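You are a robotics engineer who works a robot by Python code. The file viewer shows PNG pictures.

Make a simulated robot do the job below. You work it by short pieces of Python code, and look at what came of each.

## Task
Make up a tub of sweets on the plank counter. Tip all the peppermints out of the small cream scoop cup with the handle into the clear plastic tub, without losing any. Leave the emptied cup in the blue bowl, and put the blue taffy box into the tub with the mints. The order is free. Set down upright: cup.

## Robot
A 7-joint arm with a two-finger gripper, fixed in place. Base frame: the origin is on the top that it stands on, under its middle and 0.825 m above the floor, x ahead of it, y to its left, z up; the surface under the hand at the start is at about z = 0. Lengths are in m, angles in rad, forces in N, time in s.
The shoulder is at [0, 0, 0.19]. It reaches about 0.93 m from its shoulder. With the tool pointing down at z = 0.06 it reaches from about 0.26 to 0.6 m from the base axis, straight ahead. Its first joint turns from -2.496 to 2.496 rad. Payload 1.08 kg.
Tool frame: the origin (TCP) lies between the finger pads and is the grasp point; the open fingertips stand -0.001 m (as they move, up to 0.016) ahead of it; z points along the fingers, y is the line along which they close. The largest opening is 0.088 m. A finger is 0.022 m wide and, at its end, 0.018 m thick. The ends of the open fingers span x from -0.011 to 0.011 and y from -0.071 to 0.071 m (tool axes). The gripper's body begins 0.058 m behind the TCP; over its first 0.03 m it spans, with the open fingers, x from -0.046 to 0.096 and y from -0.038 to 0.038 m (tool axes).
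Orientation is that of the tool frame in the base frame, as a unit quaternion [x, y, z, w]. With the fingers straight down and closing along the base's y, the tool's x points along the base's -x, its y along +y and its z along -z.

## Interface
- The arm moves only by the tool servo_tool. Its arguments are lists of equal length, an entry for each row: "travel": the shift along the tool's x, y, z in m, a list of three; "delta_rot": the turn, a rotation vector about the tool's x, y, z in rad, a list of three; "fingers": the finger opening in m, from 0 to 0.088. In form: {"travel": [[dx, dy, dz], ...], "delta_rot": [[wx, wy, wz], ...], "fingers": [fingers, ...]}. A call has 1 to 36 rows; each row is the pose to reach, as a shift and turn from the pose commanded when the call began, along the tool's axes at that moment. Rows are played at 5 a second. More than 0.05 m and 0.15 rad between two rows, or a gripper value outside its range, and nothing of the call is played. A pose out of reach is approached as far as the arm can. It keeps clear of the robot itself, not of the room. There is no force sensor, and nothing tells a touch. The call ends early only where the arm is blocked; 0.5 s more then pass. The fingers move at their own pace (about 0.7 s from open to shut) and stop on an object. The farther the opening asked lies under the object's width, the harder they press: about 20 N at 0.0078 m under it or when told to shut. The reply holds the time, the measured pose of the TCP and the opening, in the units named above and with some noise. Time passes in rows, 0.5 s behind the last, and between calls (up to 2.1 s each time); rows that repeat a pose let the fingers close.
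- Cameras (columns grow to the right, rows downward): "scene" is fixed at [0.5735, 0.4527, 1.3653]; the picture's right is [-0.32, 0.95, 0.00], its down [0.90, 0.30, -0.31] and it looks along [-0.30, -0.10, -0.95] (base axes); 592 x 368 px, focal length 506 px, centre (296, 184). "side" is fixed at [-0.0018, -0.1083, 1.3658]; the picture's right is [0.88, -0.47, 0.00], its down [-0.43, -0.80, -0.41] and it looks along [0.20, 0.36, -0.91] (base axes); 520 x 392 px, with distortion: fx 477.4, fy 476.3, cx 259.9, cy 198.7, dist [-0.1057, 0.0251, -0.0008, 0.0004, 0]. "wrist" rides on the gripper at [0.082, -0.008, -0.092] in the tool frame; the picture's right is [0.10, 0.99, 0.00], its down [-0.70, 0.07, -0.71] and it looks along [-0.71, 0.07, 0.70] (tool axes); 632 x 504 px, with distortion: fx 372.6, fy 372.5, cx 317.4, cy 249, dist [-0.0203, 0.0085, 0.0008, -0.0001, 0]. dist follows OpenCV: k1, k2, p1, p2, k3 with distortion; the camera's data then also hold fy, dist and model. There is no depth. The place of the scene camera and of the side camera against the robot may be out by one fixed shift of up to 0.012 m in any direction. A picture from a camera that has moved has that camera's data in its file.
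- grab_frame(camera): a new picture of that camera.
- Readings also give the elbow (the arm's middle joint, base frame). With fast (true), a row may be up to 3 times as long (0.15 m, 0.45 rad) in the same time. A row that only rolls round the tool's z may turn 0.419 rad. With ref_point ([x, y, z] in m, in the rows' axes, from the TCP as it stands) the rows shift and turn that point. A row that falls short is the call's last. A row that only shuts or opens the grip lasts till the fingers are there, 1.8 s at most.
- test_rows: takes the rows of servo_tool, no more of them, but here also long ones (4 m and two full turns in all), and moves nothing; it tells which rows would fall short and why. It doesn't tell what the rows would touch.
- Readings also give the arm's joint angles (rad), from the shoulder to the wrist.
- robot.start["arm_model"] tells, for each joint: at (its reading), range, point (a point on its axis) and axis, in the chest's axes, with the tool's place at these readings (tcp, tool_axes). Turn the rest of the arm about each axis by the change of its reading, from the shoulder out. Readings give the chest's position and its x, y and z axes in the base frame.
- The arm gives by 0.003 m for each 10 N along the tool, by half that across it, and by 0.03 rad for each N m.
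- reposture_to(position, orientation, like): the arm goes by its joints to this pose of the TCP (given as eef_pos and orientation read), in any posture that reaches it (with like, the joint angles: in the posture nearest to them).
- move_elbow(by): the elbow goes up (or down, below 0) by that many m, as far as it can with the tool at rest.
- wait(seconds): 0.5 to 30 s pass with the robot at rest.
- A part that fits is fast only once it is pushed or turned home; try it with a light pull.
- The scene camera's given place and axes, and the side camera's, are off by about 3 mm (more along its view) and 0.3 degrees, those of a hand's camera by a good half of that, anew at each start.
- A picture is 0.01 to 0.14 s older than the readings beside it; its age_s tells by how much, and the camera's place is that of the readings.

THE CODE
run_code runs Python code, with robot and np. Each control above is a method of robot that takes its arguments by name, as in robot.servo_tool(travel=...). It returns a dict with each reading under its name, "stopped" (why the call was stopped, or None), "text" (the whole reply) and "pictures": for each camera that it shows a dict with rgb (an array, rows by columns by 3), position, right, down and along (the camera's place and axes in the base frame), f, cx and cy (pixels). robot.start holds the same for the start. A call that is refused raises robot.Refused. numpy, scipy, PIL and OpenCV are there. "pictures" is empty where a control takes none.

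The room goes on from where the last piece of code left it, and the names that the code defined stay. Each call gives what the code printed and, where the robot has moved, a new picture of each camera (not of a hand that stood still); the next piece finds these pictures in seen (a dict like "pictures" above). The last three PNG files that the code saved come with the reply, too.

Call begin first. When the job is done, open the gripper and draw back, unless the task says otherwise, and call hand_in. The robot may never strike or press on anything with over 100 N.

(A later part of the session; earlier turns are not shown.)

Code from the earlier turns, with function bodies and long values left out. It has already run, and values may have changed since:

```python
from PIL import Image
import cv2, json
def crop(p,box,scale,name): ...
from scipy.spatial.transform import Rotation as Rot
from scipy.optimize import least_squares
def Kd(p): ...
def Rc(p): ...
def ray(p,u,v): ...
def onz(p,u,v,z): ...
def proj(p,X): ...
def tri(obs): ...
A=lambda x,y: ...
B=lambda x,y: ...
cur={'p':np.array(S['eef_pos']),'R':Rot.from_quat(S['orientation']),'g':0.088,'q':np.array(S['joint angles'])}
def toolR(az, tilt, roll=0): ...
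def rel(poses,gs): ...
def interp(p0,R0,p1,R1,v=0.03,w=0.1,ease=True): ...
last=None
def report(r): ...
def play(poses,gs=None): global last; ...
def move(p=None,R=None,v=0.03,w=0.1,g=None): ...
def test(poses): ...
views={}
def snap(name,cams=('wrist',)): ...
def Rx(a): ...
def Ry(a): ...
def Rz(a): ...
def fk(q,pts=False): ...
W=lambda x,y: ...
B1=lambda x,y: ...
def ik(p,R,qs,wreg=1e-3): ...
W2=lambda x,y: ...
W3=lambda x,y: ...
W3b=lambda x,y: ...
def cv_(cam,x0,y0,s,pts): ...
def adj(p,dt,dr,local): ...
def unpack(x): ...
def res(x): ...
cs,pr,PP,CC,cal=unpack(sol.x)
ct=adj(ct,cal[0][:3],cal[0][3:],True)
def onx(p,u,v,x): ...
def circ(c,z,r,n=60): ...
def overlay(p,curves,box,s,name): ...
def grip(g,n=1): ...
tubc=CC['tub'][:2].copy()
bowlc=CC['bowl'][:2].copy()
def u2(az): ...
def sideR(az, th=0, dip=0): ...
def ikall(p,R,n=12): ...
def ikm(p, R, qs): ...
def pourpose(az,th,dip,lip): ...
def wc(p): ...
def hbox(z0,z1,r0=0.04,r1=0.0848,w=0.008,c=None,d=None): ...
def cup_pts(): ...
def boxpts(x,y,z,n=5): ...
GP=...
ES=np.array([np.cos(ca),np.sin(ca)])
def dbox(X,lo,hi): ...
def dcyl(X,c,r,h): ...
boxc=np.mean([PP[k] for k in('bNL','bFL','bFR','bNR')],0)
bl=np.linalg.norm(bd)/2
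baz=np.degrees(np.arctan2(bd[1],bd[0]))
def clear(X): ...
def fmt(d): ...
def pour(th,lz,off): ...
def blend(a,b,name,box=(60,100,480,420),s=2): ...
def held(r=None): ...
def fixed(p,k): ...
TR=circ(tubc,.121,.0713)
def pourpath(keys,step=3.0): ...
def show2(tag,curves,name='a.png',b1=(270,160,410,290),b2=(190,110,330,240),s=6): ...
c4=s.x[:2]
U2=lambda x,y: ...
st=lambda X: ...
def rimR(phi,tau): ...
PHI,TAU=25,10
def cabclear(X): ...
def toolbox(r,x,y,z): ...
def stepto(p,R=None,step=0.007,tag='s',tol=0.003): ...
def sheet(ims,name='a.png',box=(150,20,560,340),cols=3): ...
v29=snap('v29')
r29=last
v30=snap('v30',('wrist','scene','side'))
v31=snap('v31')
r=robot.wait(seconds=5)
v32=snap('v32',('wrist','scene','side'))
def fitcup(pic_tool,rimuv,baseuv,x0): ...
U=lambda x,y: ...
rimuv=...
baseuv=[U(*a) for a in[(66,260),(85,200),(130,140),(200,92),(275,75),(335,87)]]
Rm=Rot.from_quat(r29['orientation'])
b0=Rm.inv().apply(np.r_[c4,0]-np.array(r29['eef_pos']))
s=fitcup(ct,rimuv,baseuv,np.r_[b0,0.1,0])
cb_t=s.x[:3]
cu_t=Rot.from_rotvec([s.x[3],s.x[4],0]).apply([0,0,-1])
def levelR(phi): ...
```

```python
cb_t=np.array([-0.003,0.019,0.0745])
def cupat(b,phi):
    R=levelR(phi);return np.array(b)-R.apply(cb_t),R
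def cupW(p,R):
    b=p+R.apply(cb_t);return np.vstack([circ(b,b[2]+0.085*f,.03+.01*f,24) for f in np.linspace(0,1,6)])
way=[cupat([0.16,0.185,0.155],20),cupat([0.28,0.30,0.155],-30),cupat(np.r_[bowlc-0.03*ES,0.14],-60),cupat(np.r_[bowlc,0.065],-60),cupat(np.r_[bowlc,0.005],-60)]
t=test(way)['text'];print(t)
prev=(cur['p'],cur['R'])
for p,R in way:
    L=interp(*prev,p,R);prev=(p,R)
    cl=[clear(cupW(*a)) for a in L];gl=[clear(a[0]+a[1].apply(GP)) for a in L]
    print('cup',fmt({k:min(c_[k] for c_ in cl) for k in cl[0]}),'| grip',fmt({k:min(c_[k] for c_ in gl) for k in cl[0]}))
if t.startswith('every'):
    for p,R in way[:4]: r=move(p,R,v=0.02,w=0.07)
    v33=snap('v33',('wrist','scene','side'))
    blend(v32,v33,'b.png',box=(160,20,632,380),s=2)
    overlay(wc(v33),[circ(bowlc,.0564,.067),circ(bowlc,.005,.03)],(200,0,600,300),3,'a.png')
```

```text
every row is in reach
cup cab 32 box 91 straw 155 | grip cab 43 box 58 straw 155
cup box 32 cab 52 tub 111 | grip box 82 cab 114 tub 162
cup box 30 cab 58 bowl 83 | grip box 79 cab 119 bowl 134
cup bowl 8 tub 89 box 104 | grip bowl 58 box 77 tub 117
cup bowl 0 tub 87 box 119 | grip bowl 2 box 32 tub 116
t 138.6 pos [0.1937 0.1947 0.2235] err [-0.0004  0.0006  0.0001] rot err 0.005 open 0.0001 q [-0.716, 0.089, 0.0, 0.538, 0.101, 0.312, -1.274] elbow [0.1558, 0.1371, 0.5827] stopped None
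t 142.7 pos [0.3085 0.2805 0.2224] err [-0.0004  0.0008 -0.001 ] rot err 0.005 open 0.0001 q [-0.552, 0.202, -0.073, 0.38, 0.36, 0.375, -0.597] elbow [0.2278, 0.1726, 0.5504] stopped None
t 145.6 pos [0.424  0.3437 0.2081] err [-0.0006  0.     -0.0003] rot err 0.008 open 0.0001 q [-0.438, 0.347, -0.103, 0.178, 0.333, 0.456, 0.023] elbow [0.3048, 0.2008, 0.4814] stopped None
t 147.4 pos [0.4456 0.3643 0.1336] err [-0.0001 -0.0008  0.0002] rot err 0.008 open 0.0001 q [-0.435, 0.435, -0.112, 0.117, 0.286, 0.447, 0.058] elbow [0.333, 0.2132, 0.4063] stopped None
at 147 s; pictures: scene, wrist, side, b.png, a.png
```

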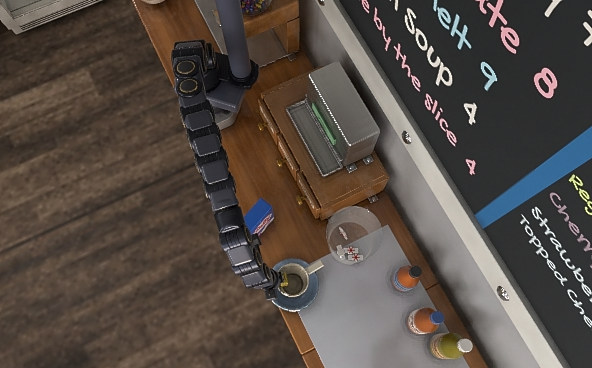

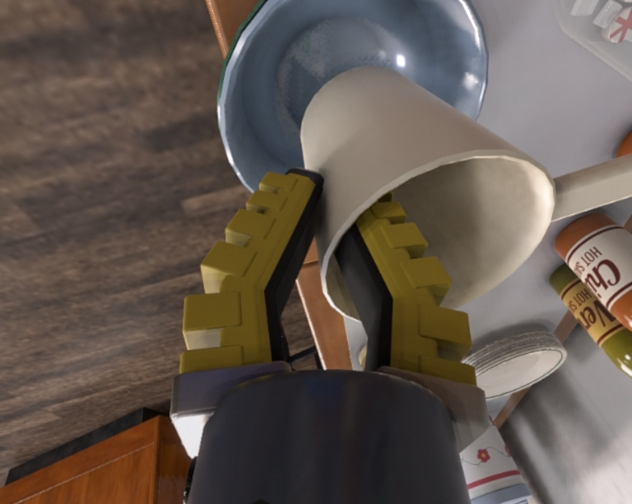

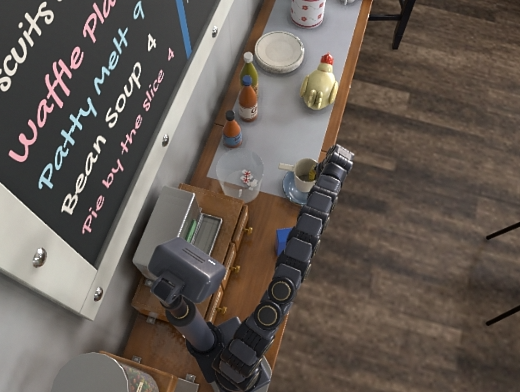

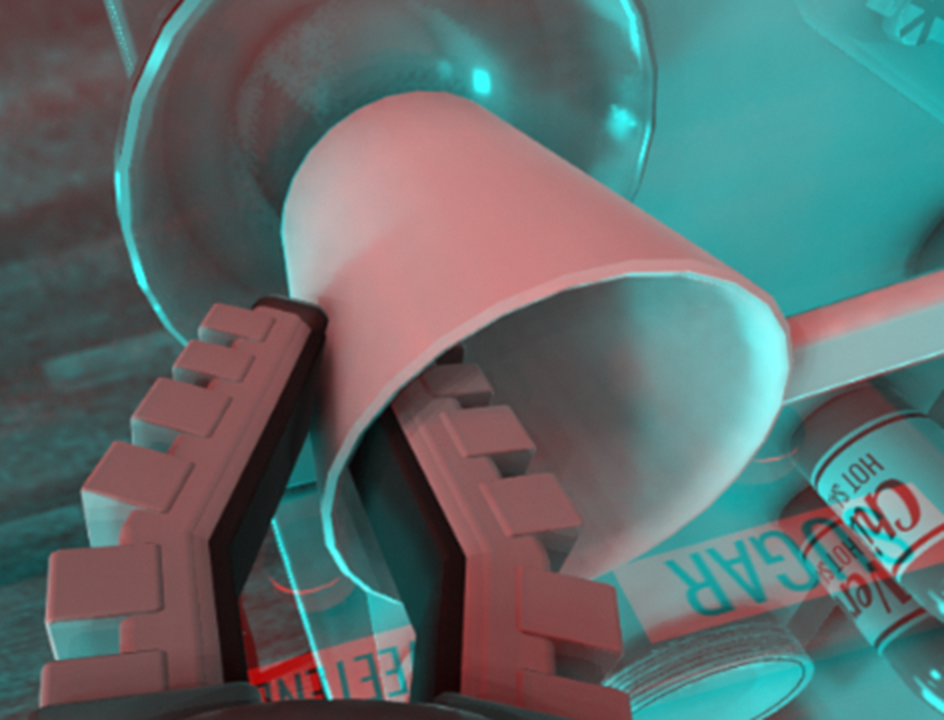

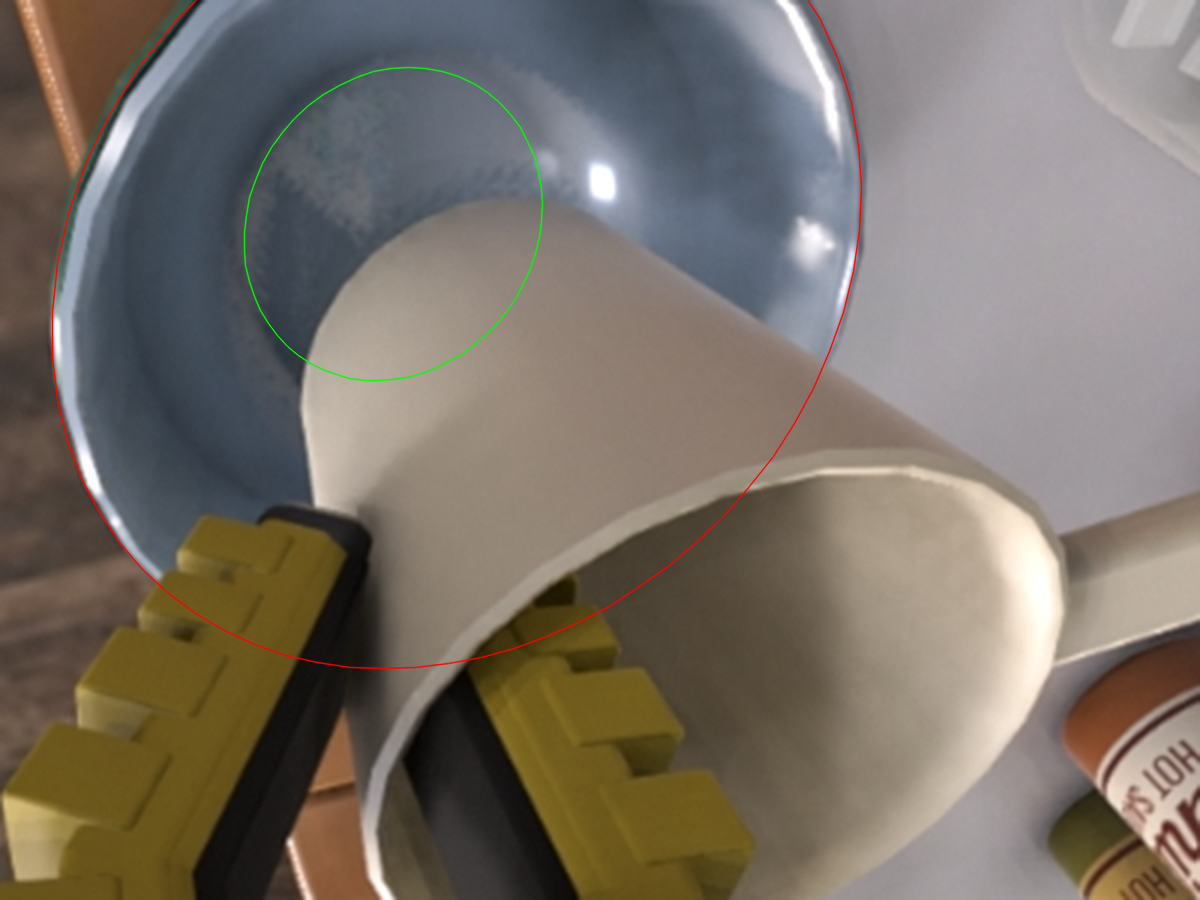

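```python
r=move(*cupat(np.r_[bowlc,0.022],-60),v=0.01)
v34=snap('v34',('wrist','scene','side'))
show2('v34',[circ(bowlc,.0564,.067),circ(bowlc,.107,.04)],b1=(250,240,340,330),b2=(260,140,350,230),s=9)
def cupedge(pic):
    g=pic['rgb'].astype(float);f=g[...,0]-g[...,2]
    f=cv2.GaussianBlur(f,(0,0),1.0)
    # left edge of the base at rows 110..140, top edge at columns 355..385
    a=np.gradient(f[110:140,285:330].mean(0));b=np.gradient(f[50:90,355:385].mean(1))
    def pk(a):
        i=np.argmax(a);w_=np.clip(a[max(i-3,0):i+4],0,None);return (np.arange(max(i-3,0),max(i-3,0)+len(w_))*w_).sum()/w_.sum()
    return round(285+pk(a),2),round(50+pk(b),2)
print(cupedge(v33),cupedge(v34))
```

```text
t 149.2 pos [0.4448 0.365  0.0916] err [-0.0009 -0.0001  0.0012] rot err 0.008 open 0.0001 q [-0.428, 0.461, -0.117, 0.12, 0.279, 0.417, 0.045] elbow [0.3355, 0.2148, 0.3793] stopped None
(np.float64(300.99), np.float64(65.99)) (np.float64(301.35), np.float64(66.05))
at 149 s; pictures: scene, wrist, side, a.png
```

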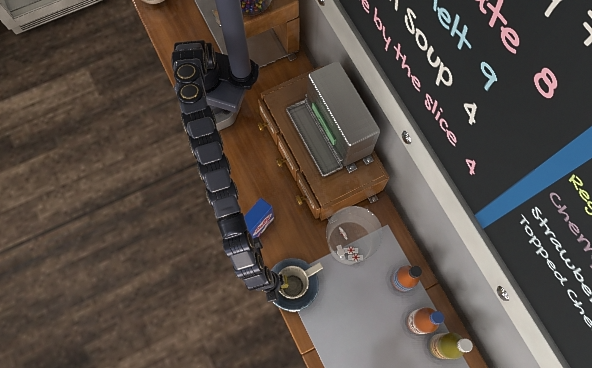

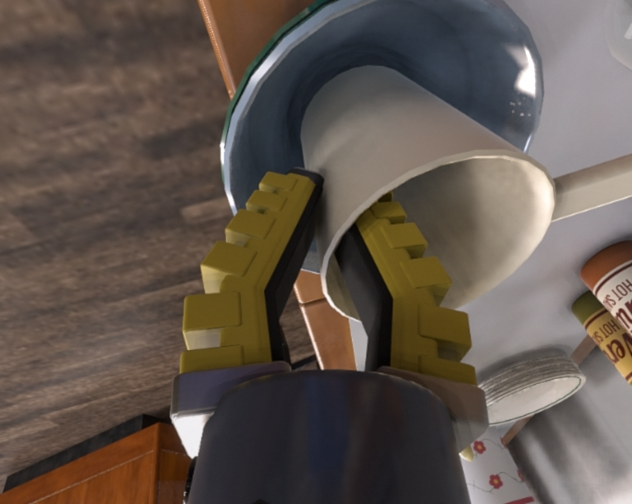

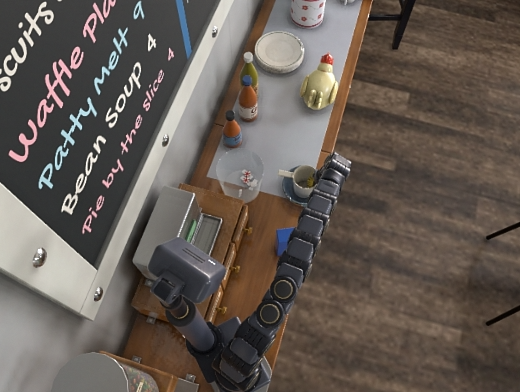

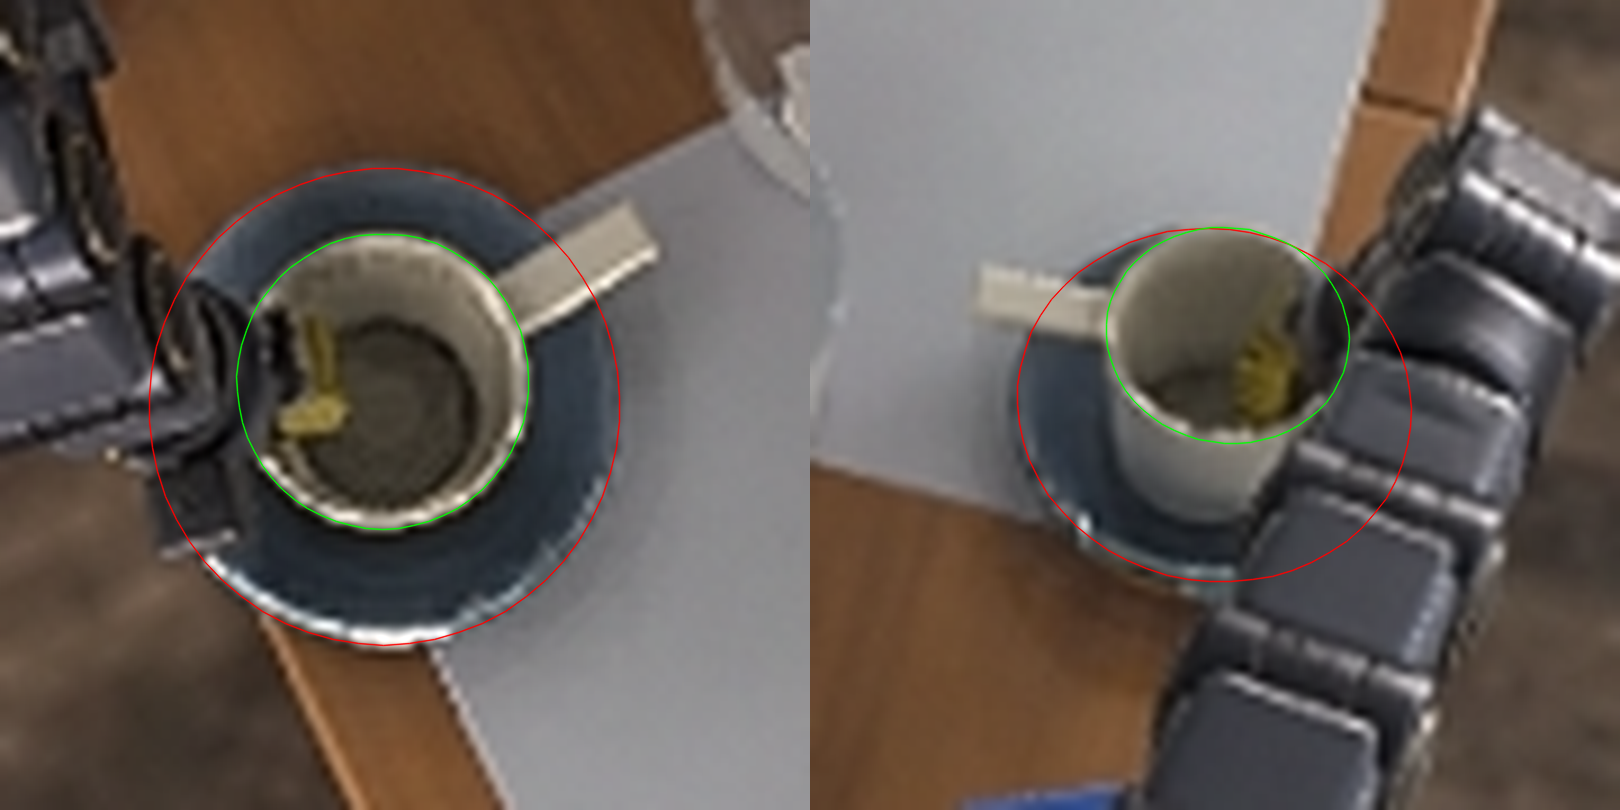

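```python
def track(a,b,box):
    ga=cv2.cvtColor(a['rgb'],cv2.COLOR_RGB2GRAY).astype(np.float32);gb=cv2.cvtColor(b['rgb'],cv2.COLOR_RGB2GRAY).astype(np.float32)
    x0,y0,x1,y1=box;m=cv2.matchTemplate(gb[y0-10:y1+10,x0-10:x1+10],ga[y0:y1,x0:x1],cv2.TM_CCOEFF_NORMED)
    m=cv2.resize(m,None,fx=9,fy=9,interpolation=cv2.INTER_CUBIC);j,i=np.unravel_index(np.argmax(m),m.shape)
    return np.round([(i-4)/9-10,(j-4)/9-10],1)
e0=np.array(cupedge(v34))
for z in np.arange(0.020,0.001,-0.002):
    p,R=cupat(np.r_[bowlc,z],-60);r=play([(p,R)]*2);v=snap('low')
    e=np.array(cupedge(v))-e0;tr=track(v34,v,(440,150,520,185))
    print(round(z,3),np.round(e,2),tr)
    if np.abs(e).max()>1.2 or np.abs(tr).max()>1.2: break
blend(v34,v,'a.png',box=(160,20,632,380),s=2)
```

```text
t 149.7 pos [0.4441 0.3668 0.0888] err [-0.0016  0.0017  0.0004] rot err 0.008 open 0.0001 q [-0.428, 0.463, -0.119, 0.12, 0.278, 0.415, 0.044] elbow [0.3349, 0.2143, 0.377] stopped None
0.02 [0.19 0.16] [-0.2  0.1]
t 150.3 pos [0.4452 0.3646 0.0866] err [-0.0005 -0.0005  0.0002] rot err 0.008 open 0.0001 q [-0.428, 0.464, -0.119, 0.12, 0.278, 0.414, 0.044] elbow [0.3356, 0.2168, 0.3767] stopped None
0.018 [ 0.32 -0.48] [-0.3  0.1]
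t 150.8 pos [0.4436 0.3651 0.0858] err [-0.0021  0.      0.0014] rot err 0.008 open 0.0001 q [-0.428, 0.466, -0.119, 0.12, 0.278, 0.414, 0.044] elbow [0.3391, 0.2163, 0.3732] stopped None
0.016 [ 0.32 -0.55] [-0.3  0.1]
t 151.3 pos [0.4452 0.3645 0.0823] err [-0.0005 -0.0006 -0.0001] rot err 0.008 open 0.0001 q [-0.428, 0.468, -0.119, 0.12, 0.276, 0.412, 0.044] elbow [0.3364, 0.2164, 0.3735] stopped None
0.014 [ 0.27 -0.45] [-0.2  0.1]
t 151.8 pos [0.4443 0.3667 0.0812] err [-0.0014  0.0016  0.0008] rot err 0.008 open 0.0001 q [-0.428, 0.468, -0.119, 0.12, 0.276, 0.41, 0.044] elbow [0.3355, 0.22, 0.3735] stopped None
0.012 [ 0.9 -0.5] [-0.3  0.1]
t 152.4 pos [0.4448 0.3652 0.0788] err [-0.0009  0.0001  0.0004] rot err 0.008 open 0.0001 q [-0.428, 0.471, -0.119, 0.119, 0.274, 0.41, 0.044] elbow [0.3398, 0.2162, 0.3707] stopped None
0.01 [ 0.23 -0.61] [-0.2  0.1]
t 153.0 pos [0.4442 0.3647 0.0767] err [-0.0015 -0.0004  0.0003] rot err 0.008 open 0.0001 q [-0.428, 0.473, -0.119, 0.117, 0.272, 0.41, 0.044] elbow [0.3386, 0.2164, 0.3711] stopped None
0.008 [ 0.47 -0.26] [-0.3  0.1]
t 153.6 pos [0.4449 0.3656 0.0747] err [-0.0008  0.0005  0.0003] rot err 0.008 open 0.0001 q [-0.428, 0.475, -0.119, 0.117, 0.272, 0.408, 0.044] elbow [0.3388, 0.217, 0.3692] stopped None
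0.006 [24.5  21.51] [-0.2  0.1]
at 154 s; pictures: scene, wrist, side, a.png
```

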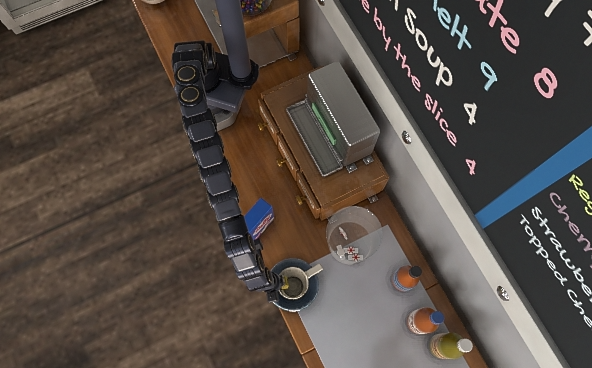

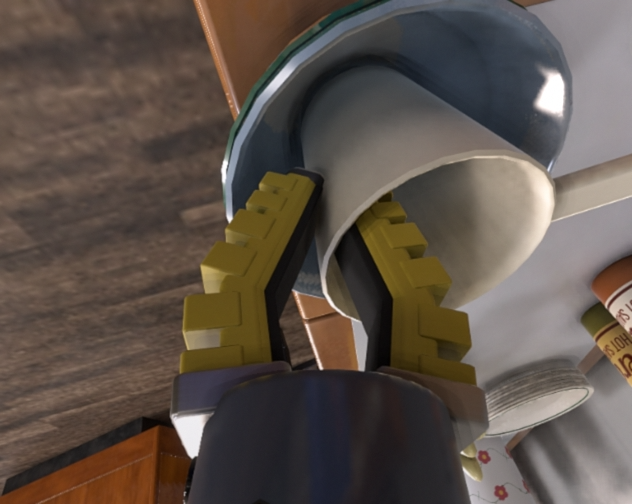

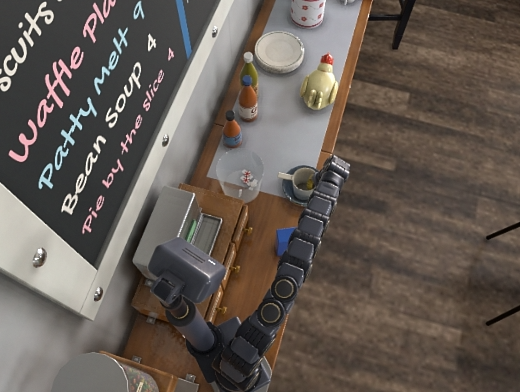

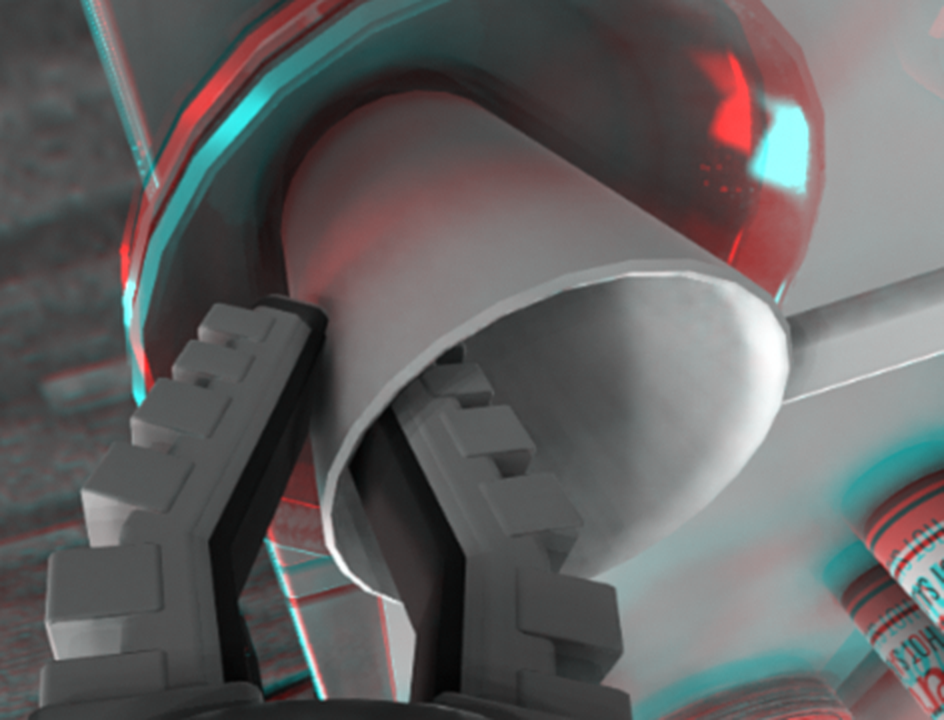

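```python
vref=v
for z in (0.0045,0.003,0.0015):
    p,R=cupat(np.r_[bowlc,z],-60);r=play([(p,R)]*2);v=snap('low')
    tr=track(vref,v,(440,150,520,185));tr2=track(vref,v,(535,165,600,225))
    print(round(z,4),tr,tr2)
    if np.abs(tr).max()>0.7 or np.abs(tr2).max()>1.0: break
blend(vref,v,'a.png',box=(160,20,632,380),s=2)
```

```text
t 154.1 pos [0.4457 0.365  0.0736] err [ 0.     -0.0001  0.0007] rot err 0.008 open 0.0001 q [-0.426, 0.475, -0.119, 0.117, 0.272, 0.408, 0.044] elbow [0.3381, 0.2204, 0.365] stopped None
0.0045 [-0.2  0. ] [0.3 0.1]
t 154.6 pos [0.4459 0.365  0.0731] err [ 0.0002 -0.0001  0.0017] rot err 0.008 open 0.0001 q [-0.426, 0.476, -0.119, 0.115, 0.271, 0.408, 0.044] elbow [0.3381, 0.2204, 0.365] stopped None
0.003 [-0.3  1. ] [1.3 1.8]
at 155 s; pictures: scene, wrist, side, a.png
```

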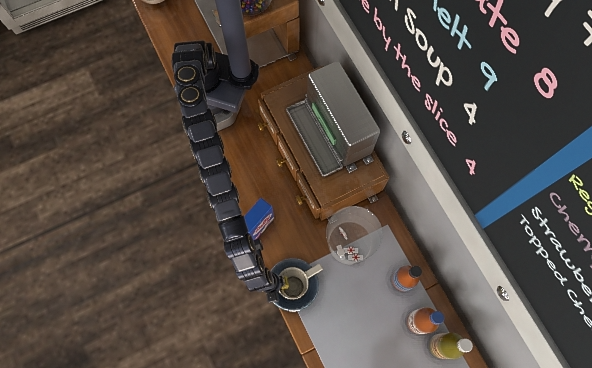

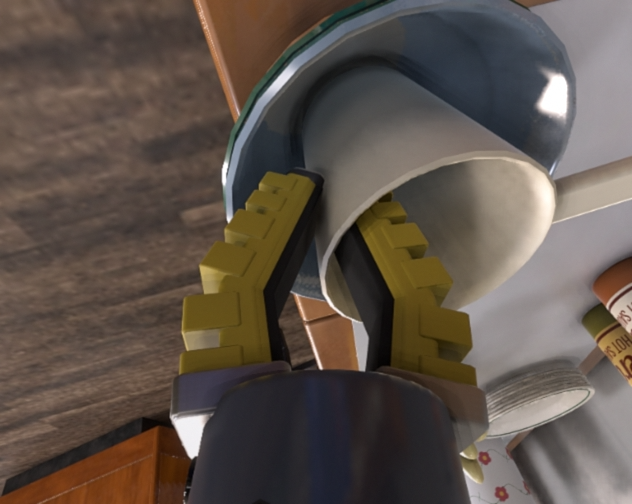

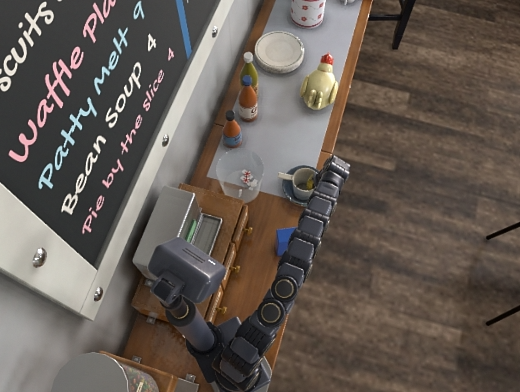

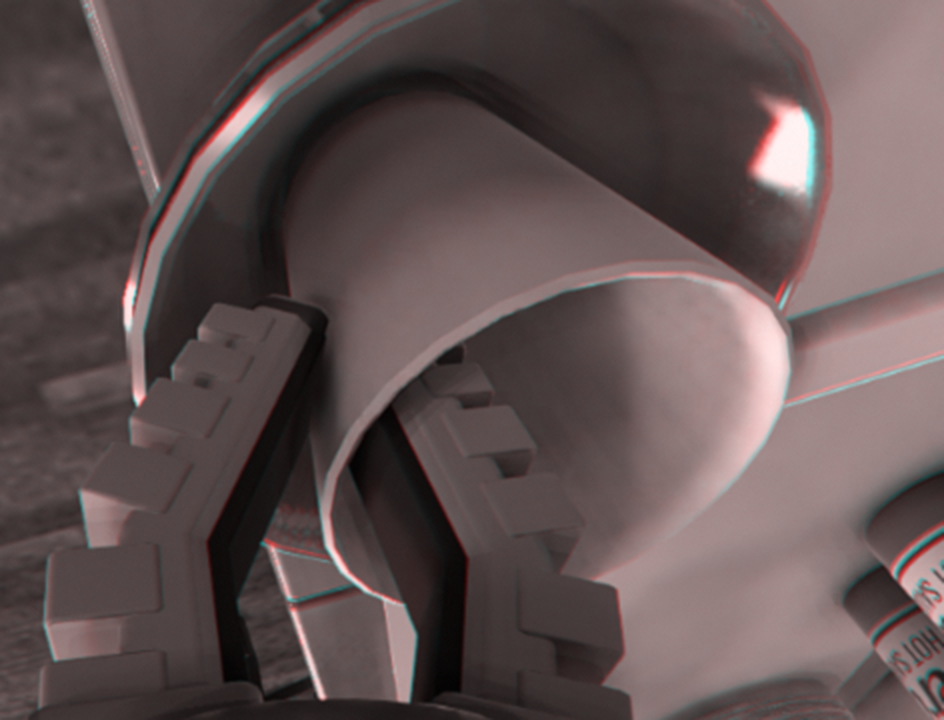

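```python
play([(cur['p'],cur['R'])]*4,[0.004,0.009,0.015,0.022]);grip(0.022,1)
v35=snap('v35')
up=np.array([0,0,1.])*np.cos(np.radians(8))+np.sin(np.radians(8))*u2(-60)
ims=[v35['rgb']]+stepto(cur['p']+0.042*up,step=0.014,tag='u',tol=0.004)
sheet(ims,cols=2,box=(180,0,632,340))
r=move(cur['p']+[-0.015,-0.015,0.07],v=0.02)
v36=snap('v36',('wrist','scene','side'))
```

```text
t 156.0 pos [0.4445 0.3666 0.0712] err [-0.0012  0.0015 -0.0002] rot err 0.008 open 0.0235 q [-0.428, 0.478, -0.119, 0.115, 0.269, 0.408, 0.045] elbow [0.3388, 0.2173, 0.3608] stopped None
t 156.3 pos [0.4445 0.3666 0.0712] err [-0.0012  0.0015 -0.0002] rot err 0.008 open 0.0235 q [-0.428, 0.478, -0.119, 0.115, 0.269, 0.408, 0.045] elbow [0.3388, 0.2173, 0.3608] stopped None
t 157.0 pos [0.4458 0.3628 0.0817] err [-0.0006 -0.001  -0.0001] rot err 0.008 open 0.0235 q [-0.426, 0.469, -0.117, 0.117, 0.272, 0.415, 0.044] elbow [0.3385, 0.2159, 0.3723] stopped None
t 157.8 pos [0.4464 0.3637 0.0923] err [-0.0007  0.0012  0.0001] rot err 0.008 open 0.0235 q [-0.424, 0.461, -0.117, 0.119, 0.278, 0.419, 0.042] elbow [0.3346, 0.2144, 0.3792] stopped None
t 158.5 pos [0.4478 0.3617 0.104 ] err [-0.      0.0004  0.0014] rot err 0.008 open 0.0235 q [-0.422, 0.452, -0.117, 0.122, 0.283, 0.424, 0.04] elbow [0.3373, 0.2144, 0.3897] stopped None
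t 159.2 pos [0.4478 0.3612 0.1119] err [-0.0008  0.0012 -0.0011] rot err 0.008 open 0.0235 q [-0.422, 0.445, -0.115, 0.122, 0.286, 0.431, 0.042] elbow [0.3351, 0.2088, 0.397] stopped None
t 160.8 pos [0.4334 0.346  0.1833] err [-0.0002  0.001   0.0003] rot err 0.008 open 0.0235 q [-0.421, 0.37, -0.112, 0.168, 0.33, 0.447, 0.019] elbow [0.3136, 0.2004, 0.4605] stopped None
at 161 s; pictures: scene, wrist, side, a.png
```

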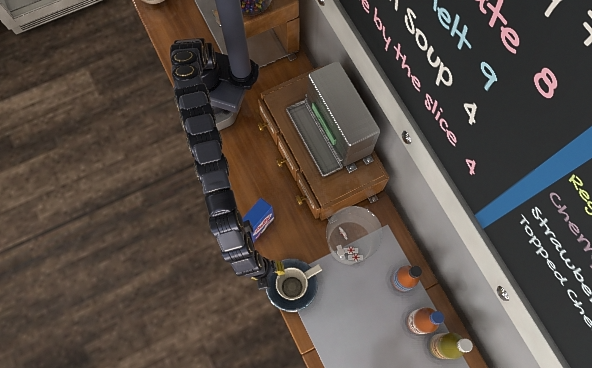

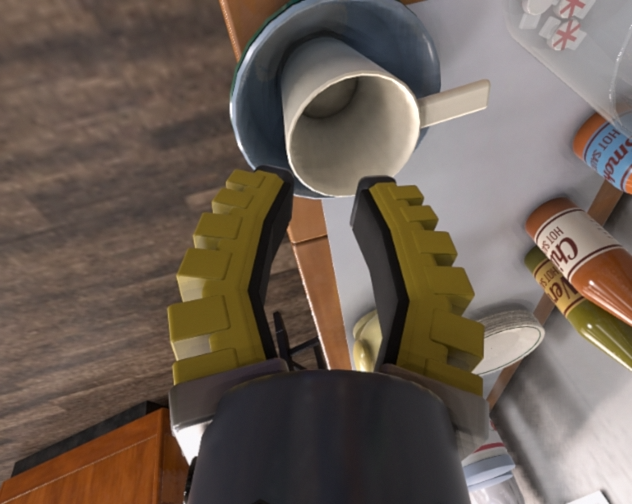

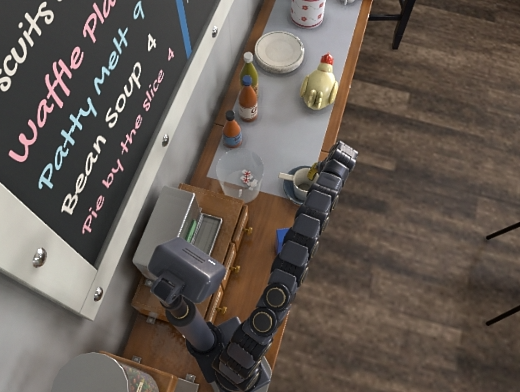

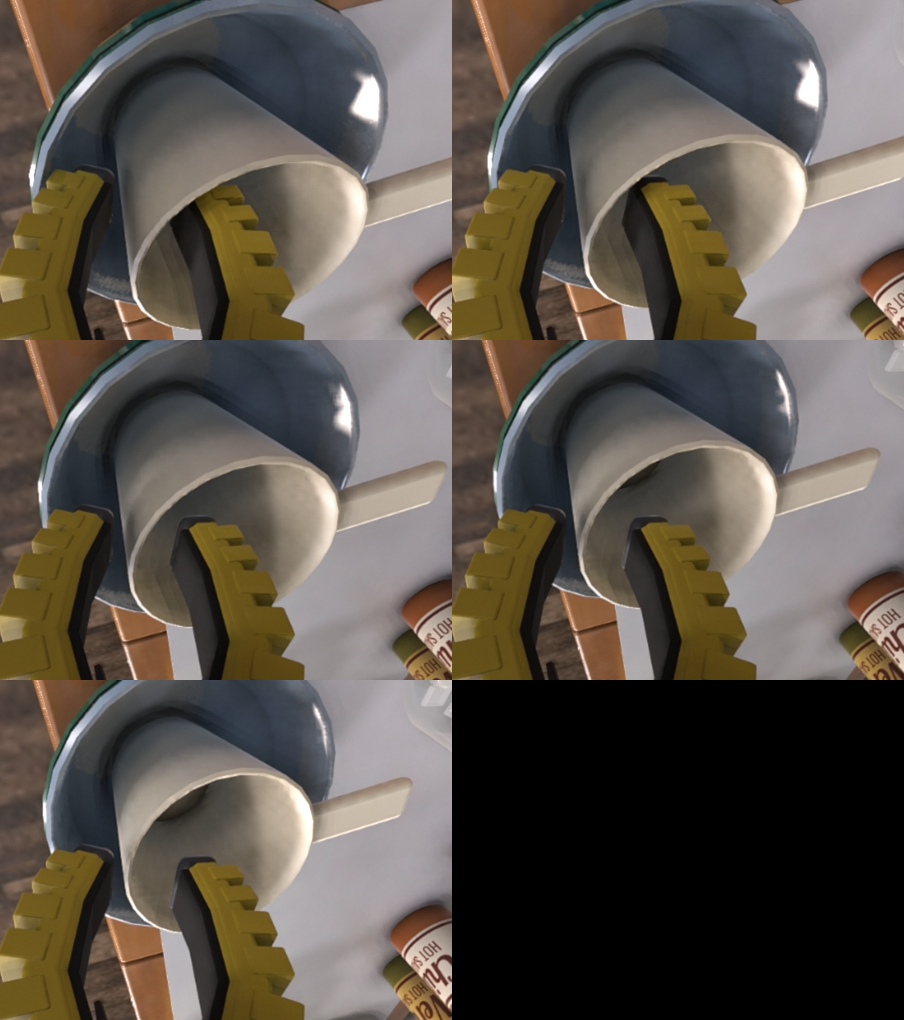

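```python
way=[(np.array([0.36,0.37,0.25]),toolR(50,0)),(np.array([0.275,0.46,0.23]),toolR(70,-8))]
t=test(way)['text'];print(t)
if t.startswith('every'):
    r=move(*way[0],v=0.025,w=0.08)
    grip(0.088,2)
    r=move(*way[1],v=0.025,w=0.08)
    v37=snap('v37',('wrist','scene','side'))
    overlay(wc(v37),[TR,circ(tubc,0.002,.057)],(200,20,460,300),4,'a.png')
```

```text
every row is in reach
t 162.8 pos [0.3572 0.3711 0.2488] err [-0.0028  0.0011 -0.0012] rot err 0.003 open 0.0235 q [-0.469, 0.291, -0.236, 0.19, 0.297, 0.483, -0.072] elbow [0.2332, 0.2407, 0.5182] stopped None
t 163.8 pos [0.3572 0.3712 0.2489] err [-0.0028  0.0012 -0.0011] rot err 0.003 open 0.0875 q [-0.469, 0.291, -0.236, 0.19, 0.297, 0.483, -0.072] elbow [0.2332, 0.2407, 0.5182] stopped None
t 165.8 pos [0.2749 0.4609 0.2309] err [-0.0001  0.0009  0.0009] rot err 0.006 open 0.0875 q [-0.689, 0.405, -0.232, 0.04, 0.143, 0.621, -0.072] elbow [0.2034, 0.3169, 0.4608] stopped None
at 166 s; pictures: scene, wrist, side, a.png
```

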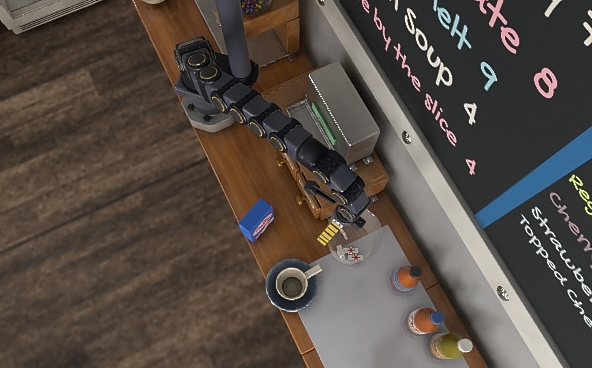

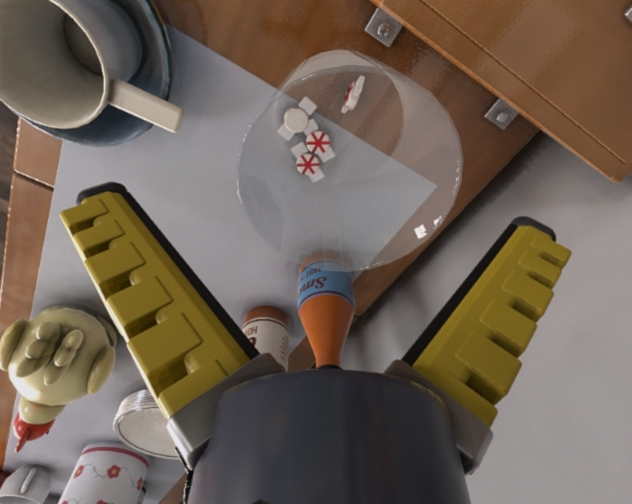

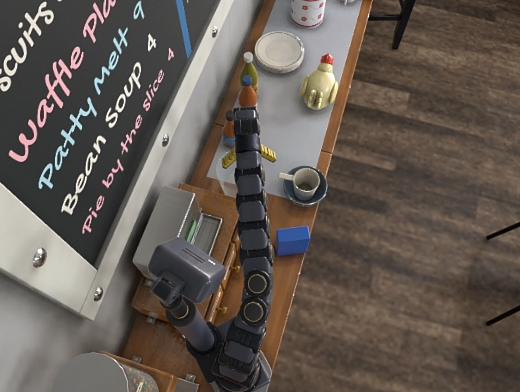

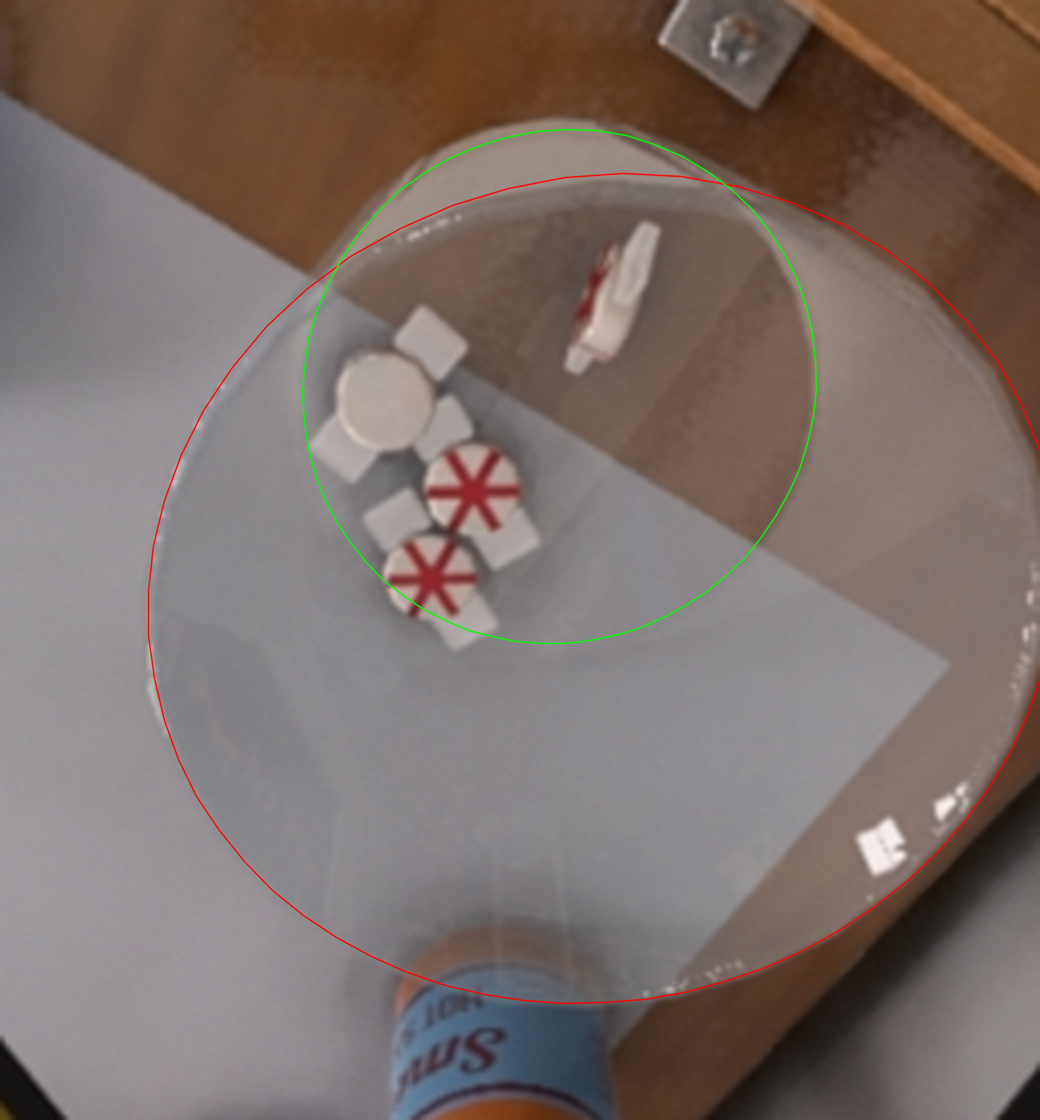

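```python
w=wc(v37);U=lambda x,y:(200+x/4-.5,20+y/4-.5)
flat=[(425,305),(468,345),(440,380),(393,345),(335,400),(385,350),(433,400),(310,443),(352,483),(450,395),(473,430),(500,452),(520,490),(540,540),(497,570),(425,490),(478,570),(497,622),(458,650),(385,580),(363,520)]
M1=np.array([onz(w,*U(*a),0.007)[:2] for a in flat])
sm=[onz(w,*U(652,222),.016),onz(w,*U(572,372),.006),onz(w,*U(610,300),.013)]
print(np.array(sm)-np.r_[tubc,0])
sv=views['v18_scene'];sd18=views['v18_side']
Sx=lambda x,y:(cs['sc'],250+x/6-.5,150+y/6-.5);Dx=lambda x,y:(cs['sd'],195+(x-840)/6-.5,130+y/6-.5)
for a,b,c_ in [((650,225),(537,462),(1108,400)),((574,368),(580,537),(1115,357)),((607,300),(556,500),(1110,375))]:
    X,e=tri([(w,*U(*a)),Sx(*b),Dx(*c_)]);print(X-np.r_[tubc,0],e)
for a,b,c_ in [((473,490),(606,602),(1145,298)),((432,578),(634,645),(1153,262)),((385,400),(543,612),(1192,318))]:
    X,e=tri([(w,*U(*a)),Sx(*b),Dx(*c_)]);print(X-np.r_[tubc,0],e)
```

```text
[[-0.0263 -0.0373  0.016 ]
 [-0.0047 -0.0092  0.006 ]
 [-0.0154 -0.0238  0.013 ]]
[-0.0255 -0.0396  0.0294] [array([0.8, 0.4]), array([-0.1,  0.1]), array([ 0.1, -0. ])]
[-0.0055 -0.0096  0.0049] [array([ 0.2, -0.1]), array([ 0.4, -0.2]), array([0.4, 0.1])]
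[-0.0151 -0.0251  0.02  ] [array([0.8, 0.9]), array([ 0.5, -0.2]), array([0.7, 0.3])]
[0.0219 0.0091 0.0143] [array([0.2, 1.1]), array([ 0.2, -0.1]), array([0.3, 0.3])]
[0.0362 0.0269 0.0132] [array([0.2, 0.3]), array([ 0.3, -0.1]), array([0.3, 0.2])]
[ 0.0358 -0.0166  0.0208] [array([-1.3,  2. ]), array([ 0.3, -0.3]), array([0.1, 0.5])]
at 166 s; pictures: none, as the robot has not moved
```

```python
import matplotlib
```

```text
Traceback (most recent call last):
  File "code54", line 2, in <module>
    import matplotlib
ModuleNotFoundError: No module named 'matplotlib'
at 166 s; pictures: none, as the robot has not moved
```

```python
w=wc(v37)
def topview(pic,z,half=0.075,n=750):
    xs=np.linspace(-half,half,n);X,Y=np.meshgrid(xs,-xs)
    P=np.c_[X.ravel()+tubc[0],Y.ravel()+tubc[1],np.full(n*n,z)]
    uv=proj(pic,P).reshape(n,n,2).astype(np.float32)
    return cv2.remap(pic['rgb'],uv[...,0],uv[...,1],cv2.INTER_CUBIC)
im=topview(w,0.011);px=lambda a:np.round(np.c_[(a[:,0]+.075)*5000,(.075-a[:,1])*5000]).astype(np.int32)
def foot(psi,off):
    a=u2(psi)[:2];n=u2(psi+90)[:2];return np.array([off*n+i*.044*a+j*.0193*n for i,j in[(1,1),(1,-1),(-1,-1),(-1,1)]])
cv2.polylines(im,[px(circ([0,0],0,.0565)[:,:2])],True,(0,255,0),1)
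cv2.polylines(im,[px(foot(20,.015))],True,(255,255,0),1);cv2.polylines(im,[px(foot(80,.013))],True,(0,255,255),1)
cv2.polylines(im,[px(np.array([[-.0255,-.0396],[-.0055,-.0096]]))],False,(255,0,255),2)
Image.fromarray(im).save('a.png')
print(boxc,bl,baz)
TB=10
def boxR(psi): return toolR(psi,TB,0)
pb=np.r_[boxc[:2],0.104]
print(ikm(pb,boxR(baz),cur['q']))
for psi in (20,50,80):
    for z in (0.25,0.108):
        p=np.r_[tubc,z]+0.014*u2(psi+90);print(psi,z,ikm(p,boxR(psi),cur['q']),fmt(clear(p+boxR(psi).apply(GP))))
```

```text
[0.3033 0.2556 0.1227] 0.08766095370538117 -20.338096858136602
(np.float64(0.0), array([-0.652,  0.238, -0.243,  0.484,  0.47 ,  0.144,  0.92 ]))
20 0.25 (np.float64(0.0), array([-1.115,  0.364, -0.028,  0.111, -0.101,  0.495,  0.82 ])) straw 62 wall 85 bottle 116
20 0.108 (np.float64(0.0), array([-1.047,  0.422, -0.079,  0.168, -0.095,  0.361,  0.891])) tub 16 cab 29 straw 46
50 0.25 (np.float64(0.0), array([-1.042,  0.334, -0.059,  0.158,  0.017,  0.445,  0.272])) straw 60 wall 113 tub 119
50 0.108 (np.float64(0.0), array([-0.965,  0.399, -0.124,  0.206,  0.04 ,  0.315,  0.31 ])) tub 16 cab 29 straw 45
80 0.25 (np.float64(0.0), array([-0.995,  0.323, -0.064,  0.176,  0.127,  0.434, -0.313])) straw 99 wall 105 tub 119
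80 0.108 (np.float64(0.0), array([-0.92 ,  0.39 , -0.13 ,  0.221,  0.177,  0.303, -0.325])) tub 16 cab 29 straw 85
at 166 s; pictures: a.png
```

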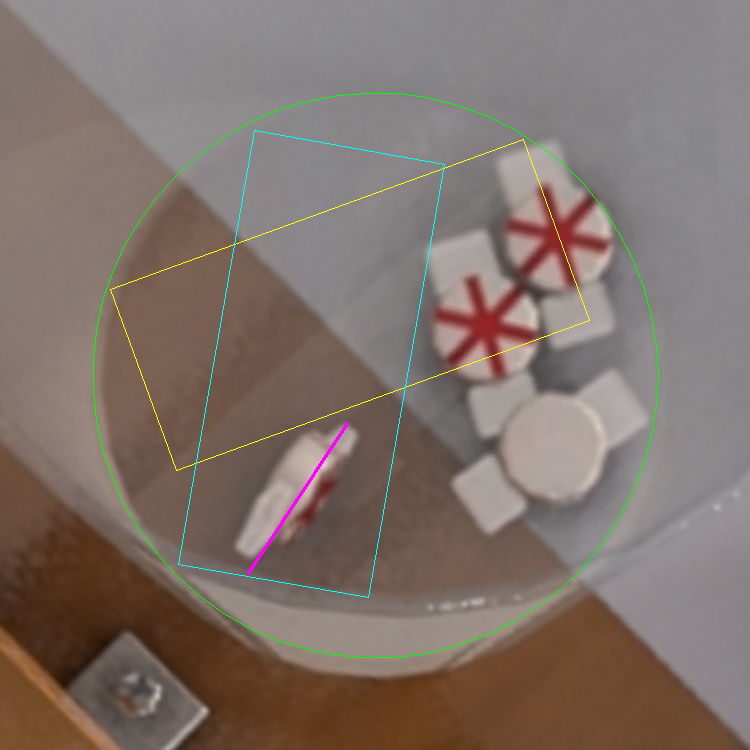

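```python
Rb=boxR(baz);zb=Rb.apply([0,0,1])
way=[(np.array([0.30,0.33,0.25]),toolR(25,5)),(pb-0.085*zb,Rb),(pb,Rb)]
t=test(way)['text'];print(t)
def boxtop(c,az,z):
    a=u2(az);n=u2(az+90);return np.array([np.r_[c[:2],z]+i*.0438*a+j*.0192*n for i,j in[(1,1),(1,-1),(-1,-1),(-1,1),(1,1)]])
if t.startswith('every'):
    r=move(*way[0],v=0.025,w=0.08)
    grip(0.062,2)
    r=move(*way[1],v=0.02,w=0.08)
    v38=snap('v38',('wrist','scene','side'))
    overlay(wc(v38),[boxtop(boxc,baz,.1227),boxtop(boxc,baz,0)],(200,0,460,300),4,'a.png')
```

```text
every row is in reach
t 169.3 pos [0.2996 0.3313 0.2516] err [-0.0004  0.0013  0.0016] rot err 0.007 open 0.0875 q [-0.688, 0.18, -0.168, 0.37, 0.286, 0.342, 0.3] elbow [0.1615, 0.2184, 0.5652] stopped None
t 170.0 pos [0.2997 0.3314 0.2516] err [-0.0003  0.0014  0.0016] rot err 0.007 open 0.0633 q [-0.688, 0.18, -0.168, 0.37, 0.286, 0.342, 0.3] elbow [0.1615, 0.2184, 0.5652] stopped None
t 173.4 pos [0.2894 0.2614 0.1881] err [-0.0001  0.0007  0.0004] rot err 0.005 open 0.0633 q [-0.667, 0.159, -0.267, 0.476, 0.483, 0.234, 0.922] elbow [0.1378, 0.2207, 0.5337] stopped None
at 173 s; pictures: scene, wrist, side, a.png
```

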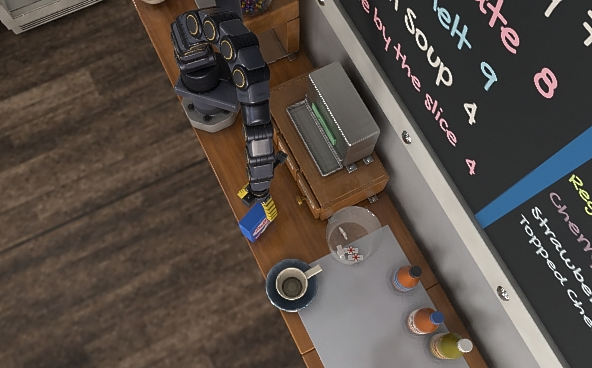

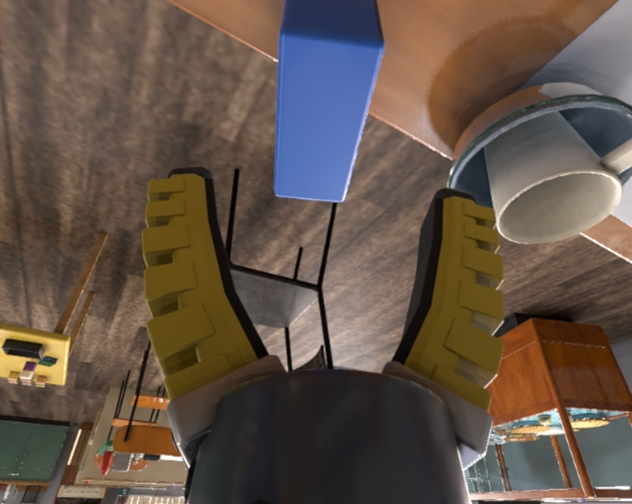

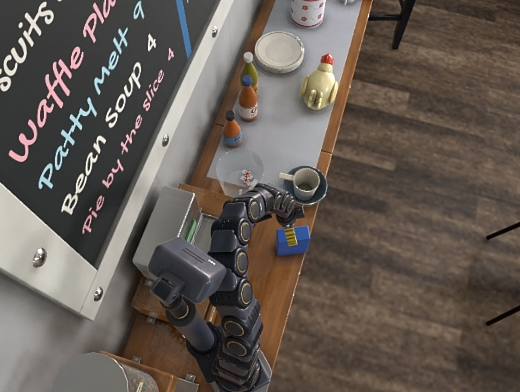

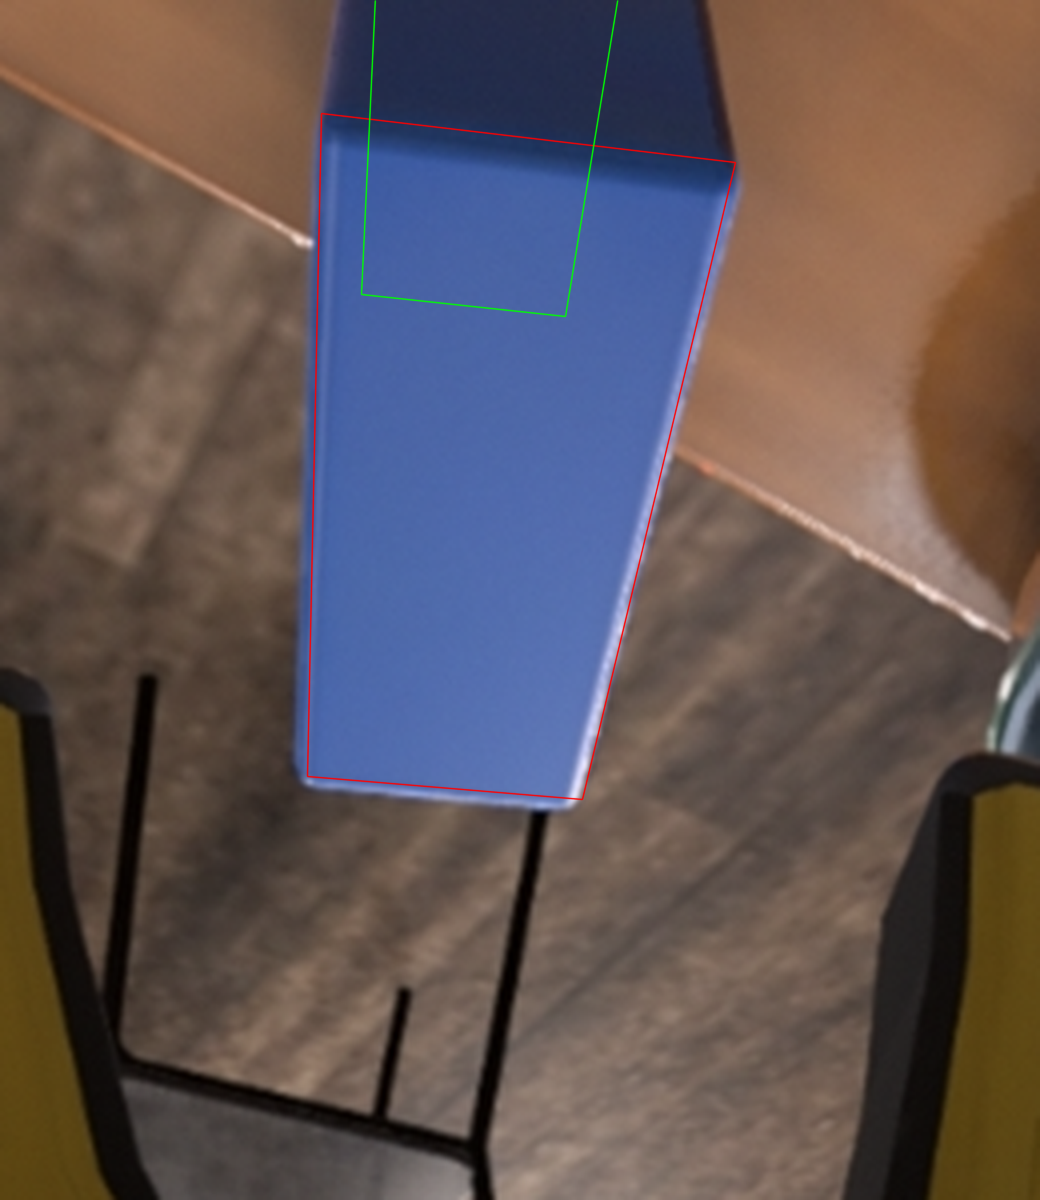

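```python
pb=np.r_[boxc[:2],0.106]+0.001*u2(baz)
r=move(pb-0.048*zb,Rb,v=0.012)
ims=stepto(pb,step=0.0081,tag='b',tol=0.004);sheet(ims,cols=3,box=(120,20,530,380))
```

```text
t 174.6 pos [0.2938 0.2573 0.1539] err [-0.0026 -0.0008  0.0006] rot err 0.004 open 0.0633 q [-0.661, 0.19, -0.257, 0.483, 0.483, 0.194, 0.909] elbow [0.1589, 0.2276, 0.5108] stopped None
t 175.3 pos [0.297  0.2587 0.1464] err [-0.0007  0.0011  0.001 ] rot err 0.005 open 0.0633 q [-0.661, 0.197, -0.255, 0.483, 0.485, 0.187, 0.909] elbow [0.1607, 0.2303, 0.5023] stopped None
t 176.0 pos [0.2992 0.2572 0.137 ] err [ 0.0002  0.     -0.0005] rot err 0.004 open 0.0633 q [-0.658, 0.206, -0.253, 0.483, 0.485, 0.178, 0.908] elbow [0.1654, 0.2324, 0.5] stopped None
t 176.7 pos [0.2988 0.2576 0.1294] err [-0.0015  0.0009 -0.0002] rot err 0.004 open 0.0633 q [-0.656, 0.213, -0.251, 0.483, 0.485, 0.169, 0.906] elbow [0.1669, 0.2367, 0.4947] stopped None
t 177.4 pos [0.3011 0.2574 0.1221] err [-0.0005  0.0012  0.0003] rot err 0.004 open 0.0633 q [-0.653, 0.22, -0.25, 0.483, 0.485, 0.162, 0.904] elbow [0.1743, 0.2376, 0.4878] stopped None
t 178.3 pos [0.3017 0.2553 0.1144] err [-0.0012 -0.0004  0.0005] rot err 0.005 open 0.0633 q [-0.653, 0.229, -0.248, 0.483, 0.487, 0.154, 0.904] elbow [0.1801, 0.2392, 0.4829] stopped None
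t 179.0 pos [0.3031 0.2559 0.1065] err [-0.0011  0.0007  0.0005] rot err 0.005 open 0.0633 q [-0.649, 0.236, -0.248, 0.483, 0.485, 0.147, 0.902] elbow [0.1823, 0.2403, 0.4739] stopped None
at 179 s; pictures: scene, wrist, side, a.png
```

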